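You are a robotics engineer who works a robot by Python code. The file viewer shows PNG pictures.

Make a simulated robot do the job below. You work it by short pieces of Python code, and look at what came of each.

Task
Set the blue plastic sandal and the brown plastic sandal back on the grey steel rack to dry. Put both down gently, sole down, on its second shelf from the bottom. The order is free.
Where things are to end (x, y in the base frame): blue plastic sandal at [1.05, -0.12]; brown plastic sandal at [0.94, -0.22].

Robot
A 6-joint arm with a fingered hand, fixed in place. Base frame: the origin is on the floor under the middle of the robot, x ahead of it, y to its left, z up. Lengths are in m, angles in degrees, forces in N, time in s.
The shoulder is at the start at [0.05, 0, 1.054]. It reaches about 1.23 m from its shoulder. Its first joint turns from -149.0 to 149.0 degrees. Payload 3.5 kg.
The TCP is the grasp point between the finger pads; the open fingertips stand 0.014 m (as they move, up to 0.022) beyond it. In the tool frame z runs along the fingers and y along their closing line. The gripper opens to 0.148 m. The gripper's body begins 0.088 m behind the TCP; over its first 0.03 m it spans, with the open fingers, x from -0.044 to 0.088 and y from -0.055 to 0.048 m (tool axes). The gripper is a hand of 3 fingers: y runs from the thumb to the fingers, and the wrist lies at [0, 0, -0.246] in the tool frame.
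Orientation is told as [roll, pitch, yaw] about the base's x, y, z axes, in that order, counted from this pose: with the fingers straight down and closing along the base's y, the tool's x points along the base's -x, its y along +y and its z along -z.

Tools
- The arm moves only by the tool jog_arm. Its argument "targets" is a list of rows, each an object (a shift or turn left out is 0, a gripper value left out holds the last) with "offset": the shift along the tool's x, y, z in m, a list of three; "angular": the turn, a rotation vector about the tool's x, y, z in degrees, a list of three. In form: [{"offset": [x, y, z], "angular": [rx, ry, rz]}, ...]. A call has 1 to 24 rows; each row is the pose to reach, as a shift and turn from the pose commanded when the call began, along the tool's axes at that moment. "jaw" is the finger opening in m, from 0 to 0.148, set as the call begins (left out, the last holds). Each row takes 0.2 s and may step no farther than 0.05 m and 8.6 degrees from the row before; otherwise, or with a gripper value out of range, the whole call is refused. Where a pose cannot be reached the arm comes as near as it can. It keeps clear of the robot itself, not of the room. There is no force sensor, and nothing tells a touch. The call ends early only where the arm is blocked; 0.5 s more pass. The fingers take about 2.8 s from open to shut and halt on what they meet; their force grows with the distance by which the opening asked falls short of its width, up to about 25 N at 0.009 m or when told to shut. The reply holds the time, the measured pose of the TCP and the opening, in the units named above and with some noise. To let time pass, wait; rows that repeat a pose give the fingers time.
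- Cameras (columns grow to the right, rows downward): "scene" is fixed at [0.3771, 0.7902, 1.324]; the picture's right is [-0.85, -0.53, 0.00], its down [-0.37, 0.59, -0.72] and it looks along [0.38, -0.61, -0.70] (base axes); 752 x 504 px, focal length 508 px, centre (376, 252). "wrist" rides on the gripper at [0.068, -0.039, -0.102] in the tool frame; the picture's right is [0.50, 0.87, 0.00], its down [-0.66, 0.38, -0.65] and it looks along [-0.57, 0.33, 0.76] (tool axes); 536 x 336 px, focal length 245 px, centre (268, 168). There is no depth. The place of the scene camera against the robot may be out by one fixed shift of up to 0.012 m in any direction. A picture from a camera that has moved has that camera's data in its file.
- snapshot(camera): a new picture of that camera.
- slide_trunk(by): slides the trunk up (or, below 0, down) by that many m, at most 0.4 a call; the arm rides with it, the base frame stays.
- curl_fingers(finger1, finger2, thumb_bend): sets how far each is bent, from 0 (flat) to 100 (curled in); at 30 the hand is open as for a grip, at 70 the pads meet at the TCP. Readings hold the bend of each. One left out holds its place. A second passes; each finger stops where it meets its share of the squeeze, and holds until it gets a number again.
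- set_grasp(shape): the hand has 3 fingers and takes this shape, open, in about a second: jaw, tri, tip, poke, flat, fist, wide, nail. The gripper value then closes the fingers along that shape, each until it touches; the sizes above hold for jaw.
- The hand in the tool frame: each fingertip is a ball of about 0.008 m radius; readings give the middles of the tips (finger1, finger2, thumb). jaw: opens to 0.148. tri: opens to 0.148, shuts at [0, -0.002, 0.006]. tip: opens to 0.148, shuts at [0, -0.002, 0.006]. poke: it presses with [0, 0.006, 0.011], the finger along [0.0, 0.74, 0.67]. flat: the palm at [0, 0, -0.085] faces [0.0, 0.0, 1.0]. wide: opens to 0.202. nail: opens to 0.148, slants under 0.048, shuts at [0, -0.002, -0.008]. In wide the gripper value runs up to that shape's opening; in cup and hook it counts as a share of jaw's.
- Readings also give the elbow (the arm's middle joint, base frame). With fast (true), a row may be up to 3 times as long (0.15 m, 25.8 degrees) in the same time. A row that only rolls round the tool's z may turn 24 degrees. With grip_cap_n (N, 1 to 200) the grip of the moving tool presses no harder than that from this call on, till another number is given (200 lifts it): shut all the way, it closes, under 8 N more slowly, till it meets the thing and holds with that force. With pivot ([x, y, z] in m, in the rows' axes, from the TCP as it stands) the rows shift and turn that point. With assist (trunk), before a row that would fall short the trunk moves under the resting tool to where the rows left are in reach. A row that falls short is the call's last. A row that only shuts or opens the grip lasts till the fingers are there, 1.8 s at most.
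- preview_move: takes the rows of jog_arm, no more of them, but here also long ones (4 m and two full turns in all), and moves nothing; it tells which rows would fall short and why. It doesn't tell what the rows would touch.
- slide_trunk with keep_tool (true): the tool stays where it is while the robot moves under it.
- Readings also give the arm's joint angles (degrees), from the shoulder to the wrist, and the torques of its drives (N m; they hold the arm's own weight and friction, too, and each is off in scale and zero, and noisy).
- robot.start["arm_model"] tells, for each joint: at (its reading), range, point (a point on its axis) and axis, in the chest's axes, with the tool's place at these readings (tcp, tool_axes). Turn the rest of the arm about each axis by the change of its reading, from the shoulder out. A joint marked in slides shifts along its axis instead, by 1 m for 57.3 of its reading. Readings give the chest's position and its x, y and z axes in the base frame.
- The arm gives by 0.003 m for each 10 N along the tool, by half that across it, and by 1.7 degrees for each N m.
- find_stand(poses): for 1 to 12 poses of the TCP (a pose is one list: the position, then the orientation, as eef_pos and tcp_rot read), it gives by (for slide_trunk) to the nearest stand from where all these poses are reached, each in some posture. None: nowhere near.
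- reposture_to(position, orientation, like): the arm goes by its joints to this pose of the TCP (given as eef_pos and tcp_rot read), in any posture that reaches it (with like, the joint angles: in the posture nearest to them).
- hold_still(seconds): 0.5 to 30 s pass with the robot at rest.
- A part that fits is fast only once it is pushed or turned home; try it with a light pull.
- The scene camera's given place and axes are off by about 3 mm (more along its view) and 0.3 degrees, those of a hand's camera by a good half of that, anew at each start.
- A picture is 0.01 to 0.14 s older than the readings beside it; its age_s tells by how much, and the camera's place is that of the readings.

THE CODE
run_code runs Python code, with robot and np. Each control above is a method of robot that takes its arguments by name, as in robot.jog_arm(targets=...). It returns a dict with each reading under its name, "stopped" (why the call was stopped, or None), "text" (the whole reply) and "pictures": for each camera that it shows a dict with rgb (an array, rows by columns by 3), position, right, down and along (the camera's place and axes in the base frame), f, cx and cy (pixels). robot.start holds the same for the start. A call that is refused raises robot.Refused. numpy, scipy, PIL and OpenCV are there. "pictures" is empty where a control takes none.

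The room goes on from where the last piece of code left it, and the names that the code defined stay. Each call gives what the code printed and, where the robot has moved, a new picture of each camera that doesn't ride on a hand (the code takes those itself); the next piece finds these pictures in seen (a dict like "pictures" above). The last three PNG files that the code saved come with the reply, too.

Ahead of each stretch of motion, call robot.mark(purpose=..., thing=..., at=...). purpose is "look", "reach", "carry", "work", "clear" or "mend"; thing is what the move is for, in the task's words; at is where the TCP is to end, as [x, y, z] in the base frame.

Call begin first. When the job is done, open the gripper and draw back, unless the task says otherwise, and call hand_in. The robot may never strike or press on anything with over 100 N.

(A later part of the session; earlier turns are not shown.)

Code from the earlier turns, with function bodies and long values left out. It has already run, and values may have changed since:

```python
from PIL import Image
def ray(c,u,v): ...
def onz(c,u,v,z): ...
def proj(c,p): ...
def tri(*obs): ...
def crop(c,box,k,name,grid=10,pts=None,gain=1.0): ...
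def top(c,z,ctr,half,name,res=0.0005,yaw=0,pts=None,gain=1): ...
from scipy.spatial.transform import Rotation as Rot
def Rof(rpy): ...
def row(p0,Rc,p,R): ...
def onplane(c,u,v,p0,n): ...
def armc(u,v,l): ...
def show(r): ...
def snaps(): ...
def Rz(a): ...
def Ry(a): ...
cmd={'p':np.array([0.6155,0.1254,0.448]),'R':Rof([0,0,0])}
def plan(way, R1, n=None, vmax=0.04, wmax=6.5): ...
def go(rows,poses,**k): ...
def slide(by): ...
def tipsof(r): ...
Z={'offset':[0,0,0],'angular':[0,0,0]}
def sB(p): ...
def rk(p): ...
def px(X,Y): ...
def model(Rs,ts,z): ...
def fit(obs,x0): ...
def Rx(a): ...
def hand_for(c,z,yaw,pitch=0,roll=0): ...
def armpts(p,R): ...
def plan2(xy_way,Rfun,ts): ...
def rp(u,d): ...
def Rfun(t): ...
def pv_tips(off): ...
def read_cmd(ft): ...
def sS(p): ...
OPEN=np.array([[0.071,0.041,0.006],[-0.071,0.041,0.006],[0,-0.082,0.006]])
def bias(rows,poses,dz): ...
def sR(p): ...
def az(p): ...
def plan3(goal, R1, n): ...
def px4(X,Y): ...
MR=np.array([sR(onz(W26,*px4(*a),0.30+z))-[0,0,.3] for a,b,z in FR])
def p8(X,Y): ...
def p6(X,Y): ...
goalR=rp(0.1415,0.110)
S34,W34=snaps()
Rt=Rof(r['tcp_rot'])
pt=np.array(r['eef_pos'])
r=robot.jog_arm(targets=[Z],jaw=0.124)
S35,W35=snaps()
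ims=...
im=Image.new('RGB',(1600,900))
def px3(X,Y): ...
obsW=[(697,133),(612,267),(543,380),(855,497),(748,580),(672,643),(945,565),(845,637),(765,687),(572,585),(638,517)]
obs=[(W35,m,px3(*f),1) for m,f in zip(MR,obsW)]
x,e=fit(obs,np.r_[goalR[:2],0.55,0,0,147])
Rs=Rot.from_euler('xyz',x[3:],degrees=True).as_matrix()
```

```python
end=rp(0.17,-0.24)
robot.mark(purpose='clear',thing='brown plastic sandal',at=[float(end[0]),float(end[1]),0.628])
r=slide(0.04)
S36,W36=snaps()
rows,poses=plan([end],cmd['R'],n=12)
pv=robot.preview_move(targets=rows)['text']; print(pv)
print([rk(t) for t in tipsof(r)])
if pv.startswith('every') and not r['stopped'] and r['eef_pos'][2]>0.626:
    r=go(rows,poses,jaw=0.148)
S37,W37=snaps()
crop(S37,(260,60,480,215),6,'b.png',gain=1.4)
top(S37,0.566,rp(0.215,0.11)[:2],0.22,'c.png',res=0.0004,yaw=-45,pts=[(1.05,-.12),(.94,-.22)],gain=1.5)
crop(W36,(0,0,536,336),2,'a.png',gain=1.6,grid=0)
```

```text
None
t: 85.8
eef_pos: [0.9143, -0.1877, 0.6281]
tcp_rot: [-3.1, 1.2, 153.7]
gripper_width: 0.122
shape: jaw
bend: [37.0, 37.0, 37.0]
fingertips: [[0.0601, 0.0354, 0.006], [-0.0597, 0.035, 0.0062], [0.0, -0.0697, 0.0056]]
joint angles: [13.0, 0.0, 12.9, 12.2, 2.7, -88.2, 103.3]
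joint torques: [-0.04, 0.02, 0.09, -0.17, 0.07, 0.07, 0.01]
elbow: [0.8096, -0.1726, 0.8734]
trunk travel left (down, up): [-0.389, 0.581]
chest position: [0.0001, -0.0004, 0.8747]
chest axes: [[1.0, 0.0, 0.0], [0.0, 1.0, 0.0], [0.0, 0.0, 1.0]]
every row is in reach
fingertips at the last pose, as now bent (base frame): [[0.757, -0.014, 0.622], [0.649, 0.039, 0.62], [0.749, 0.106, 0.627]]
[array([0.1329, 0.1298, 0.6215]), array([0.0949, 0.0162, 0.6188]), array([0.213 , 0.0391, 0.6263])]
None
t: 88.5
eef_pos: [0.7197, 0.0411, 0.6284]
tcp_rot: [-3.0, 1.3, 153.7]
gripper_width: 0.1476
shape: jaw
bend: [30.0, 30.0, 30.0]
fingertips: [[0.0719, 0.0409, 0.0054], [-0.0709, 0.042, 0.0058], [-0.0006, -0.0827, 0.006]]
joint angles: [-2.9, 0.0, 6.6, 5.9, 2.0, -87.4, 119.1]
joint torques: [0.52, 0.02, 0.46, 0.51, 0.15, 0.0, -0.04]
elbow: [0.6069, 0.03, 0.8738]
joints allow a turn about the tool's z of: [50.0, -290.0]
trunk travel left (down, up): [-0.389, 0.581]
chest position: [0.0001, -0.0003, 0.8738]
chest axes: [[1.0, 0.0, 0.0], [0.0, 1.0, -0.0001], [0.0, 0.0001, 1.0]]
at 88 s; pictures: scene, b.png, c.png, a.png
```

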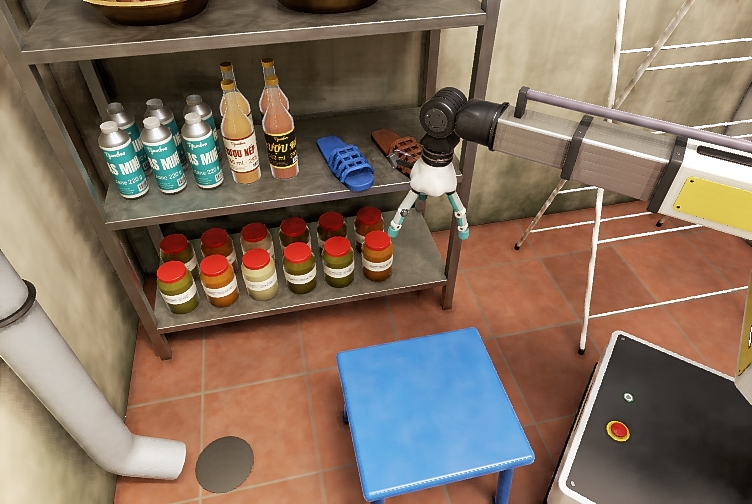

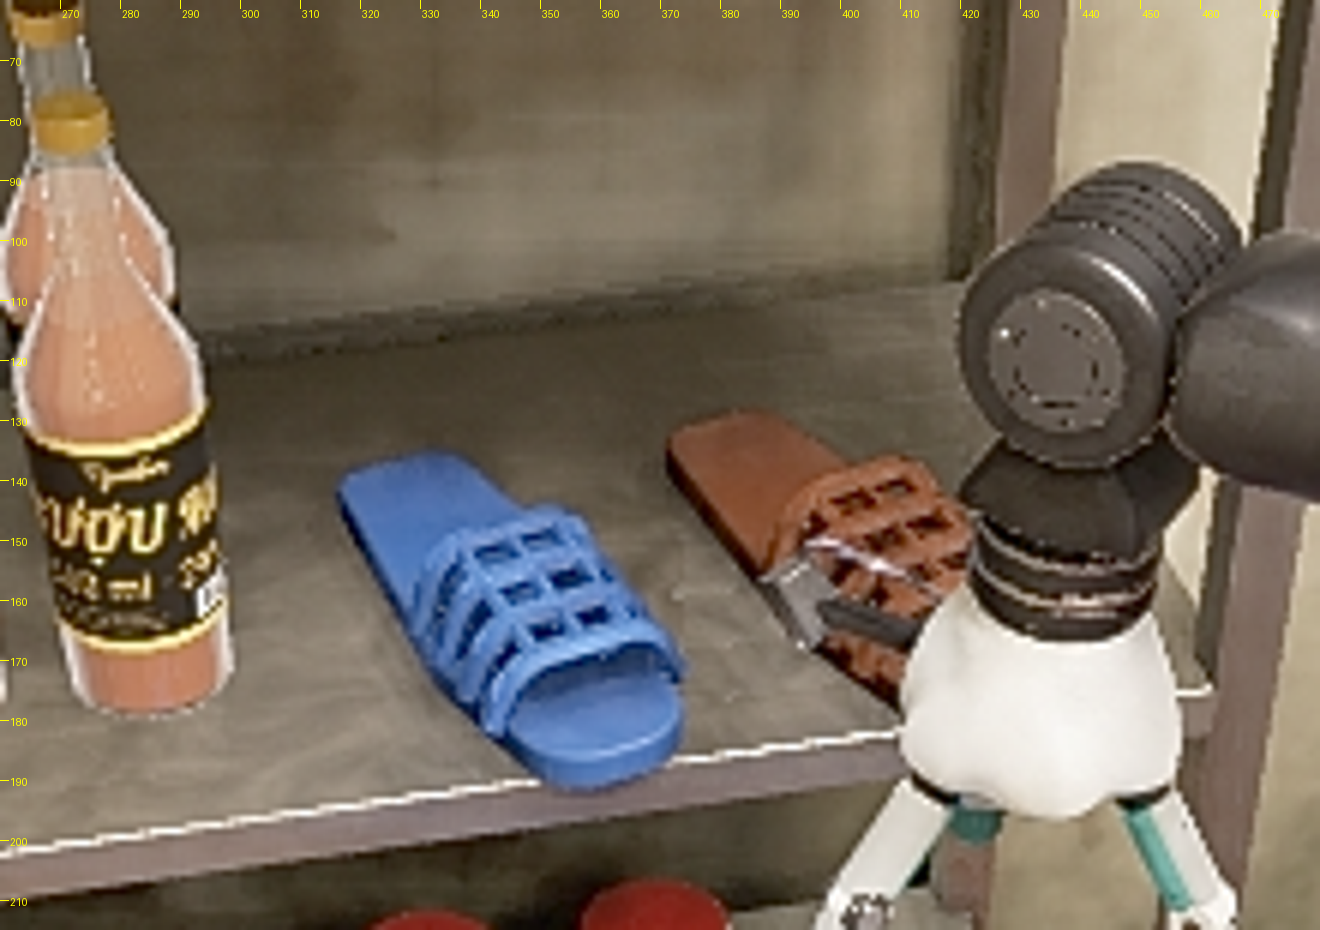

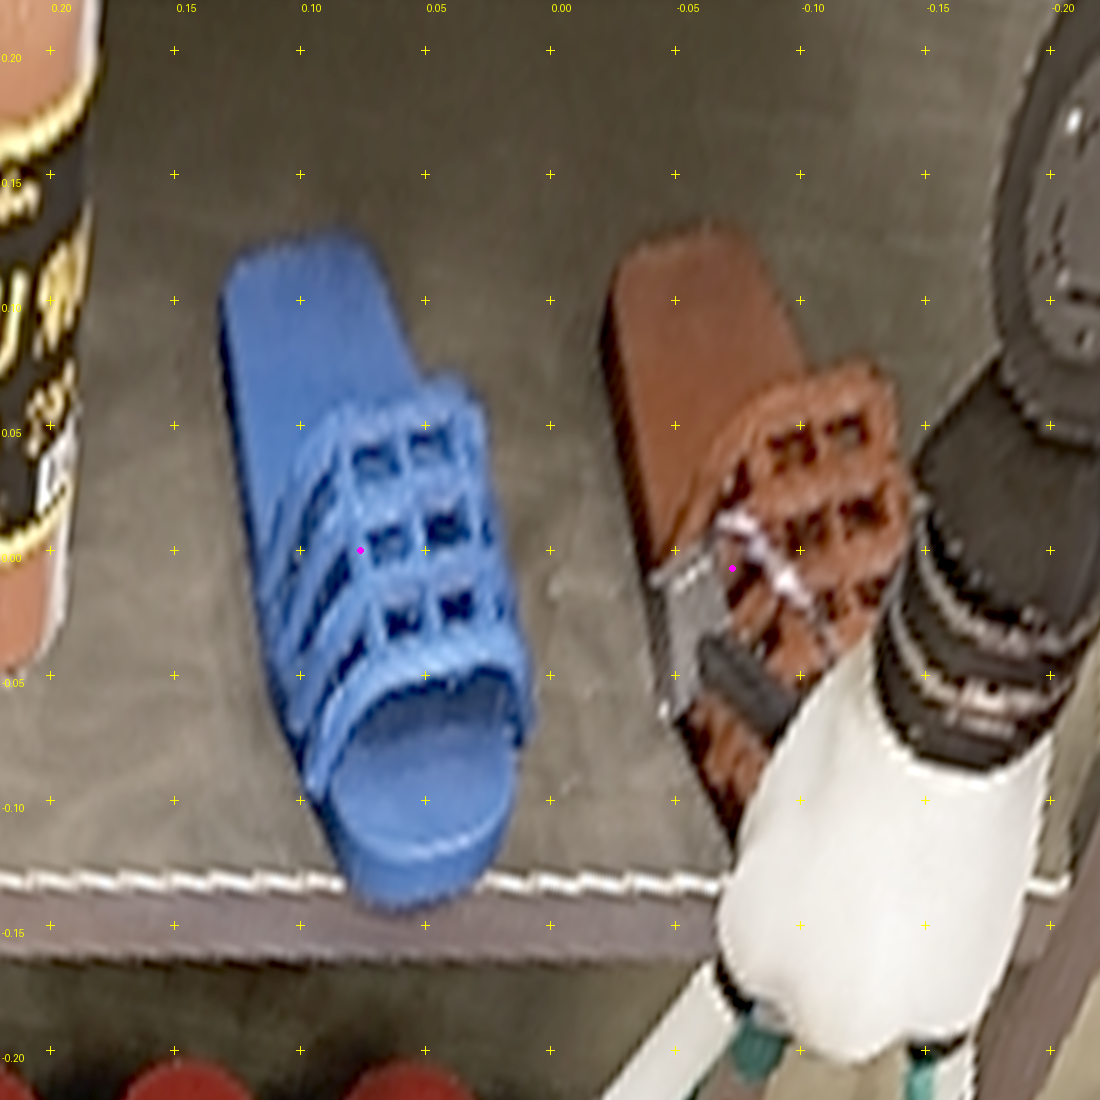

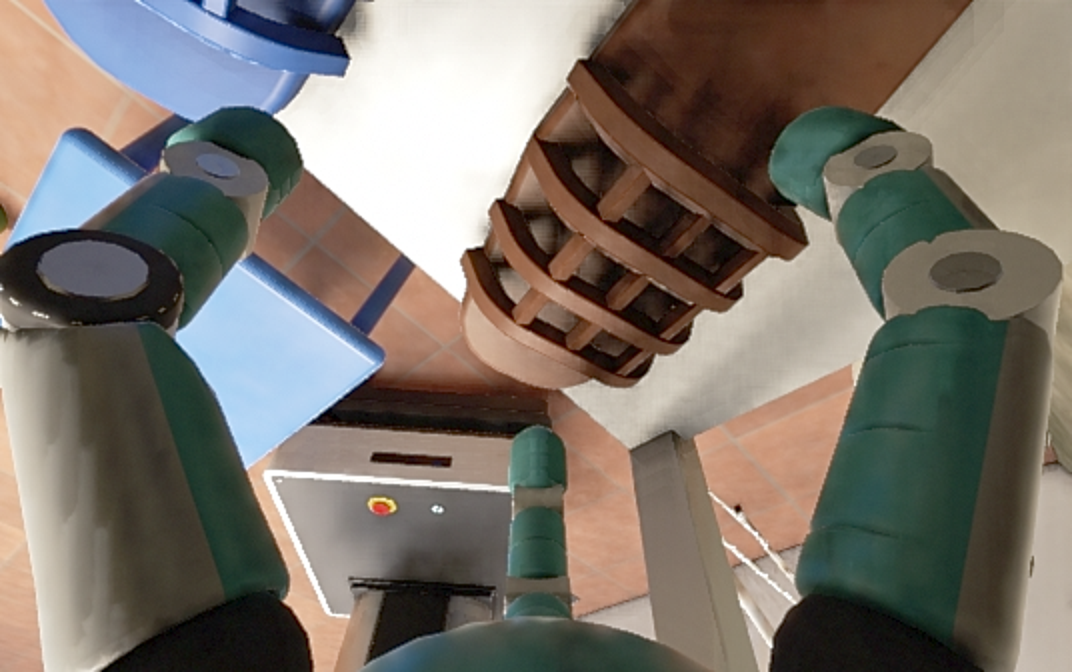

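Request:
hand_in()

```text
Handed in.
```

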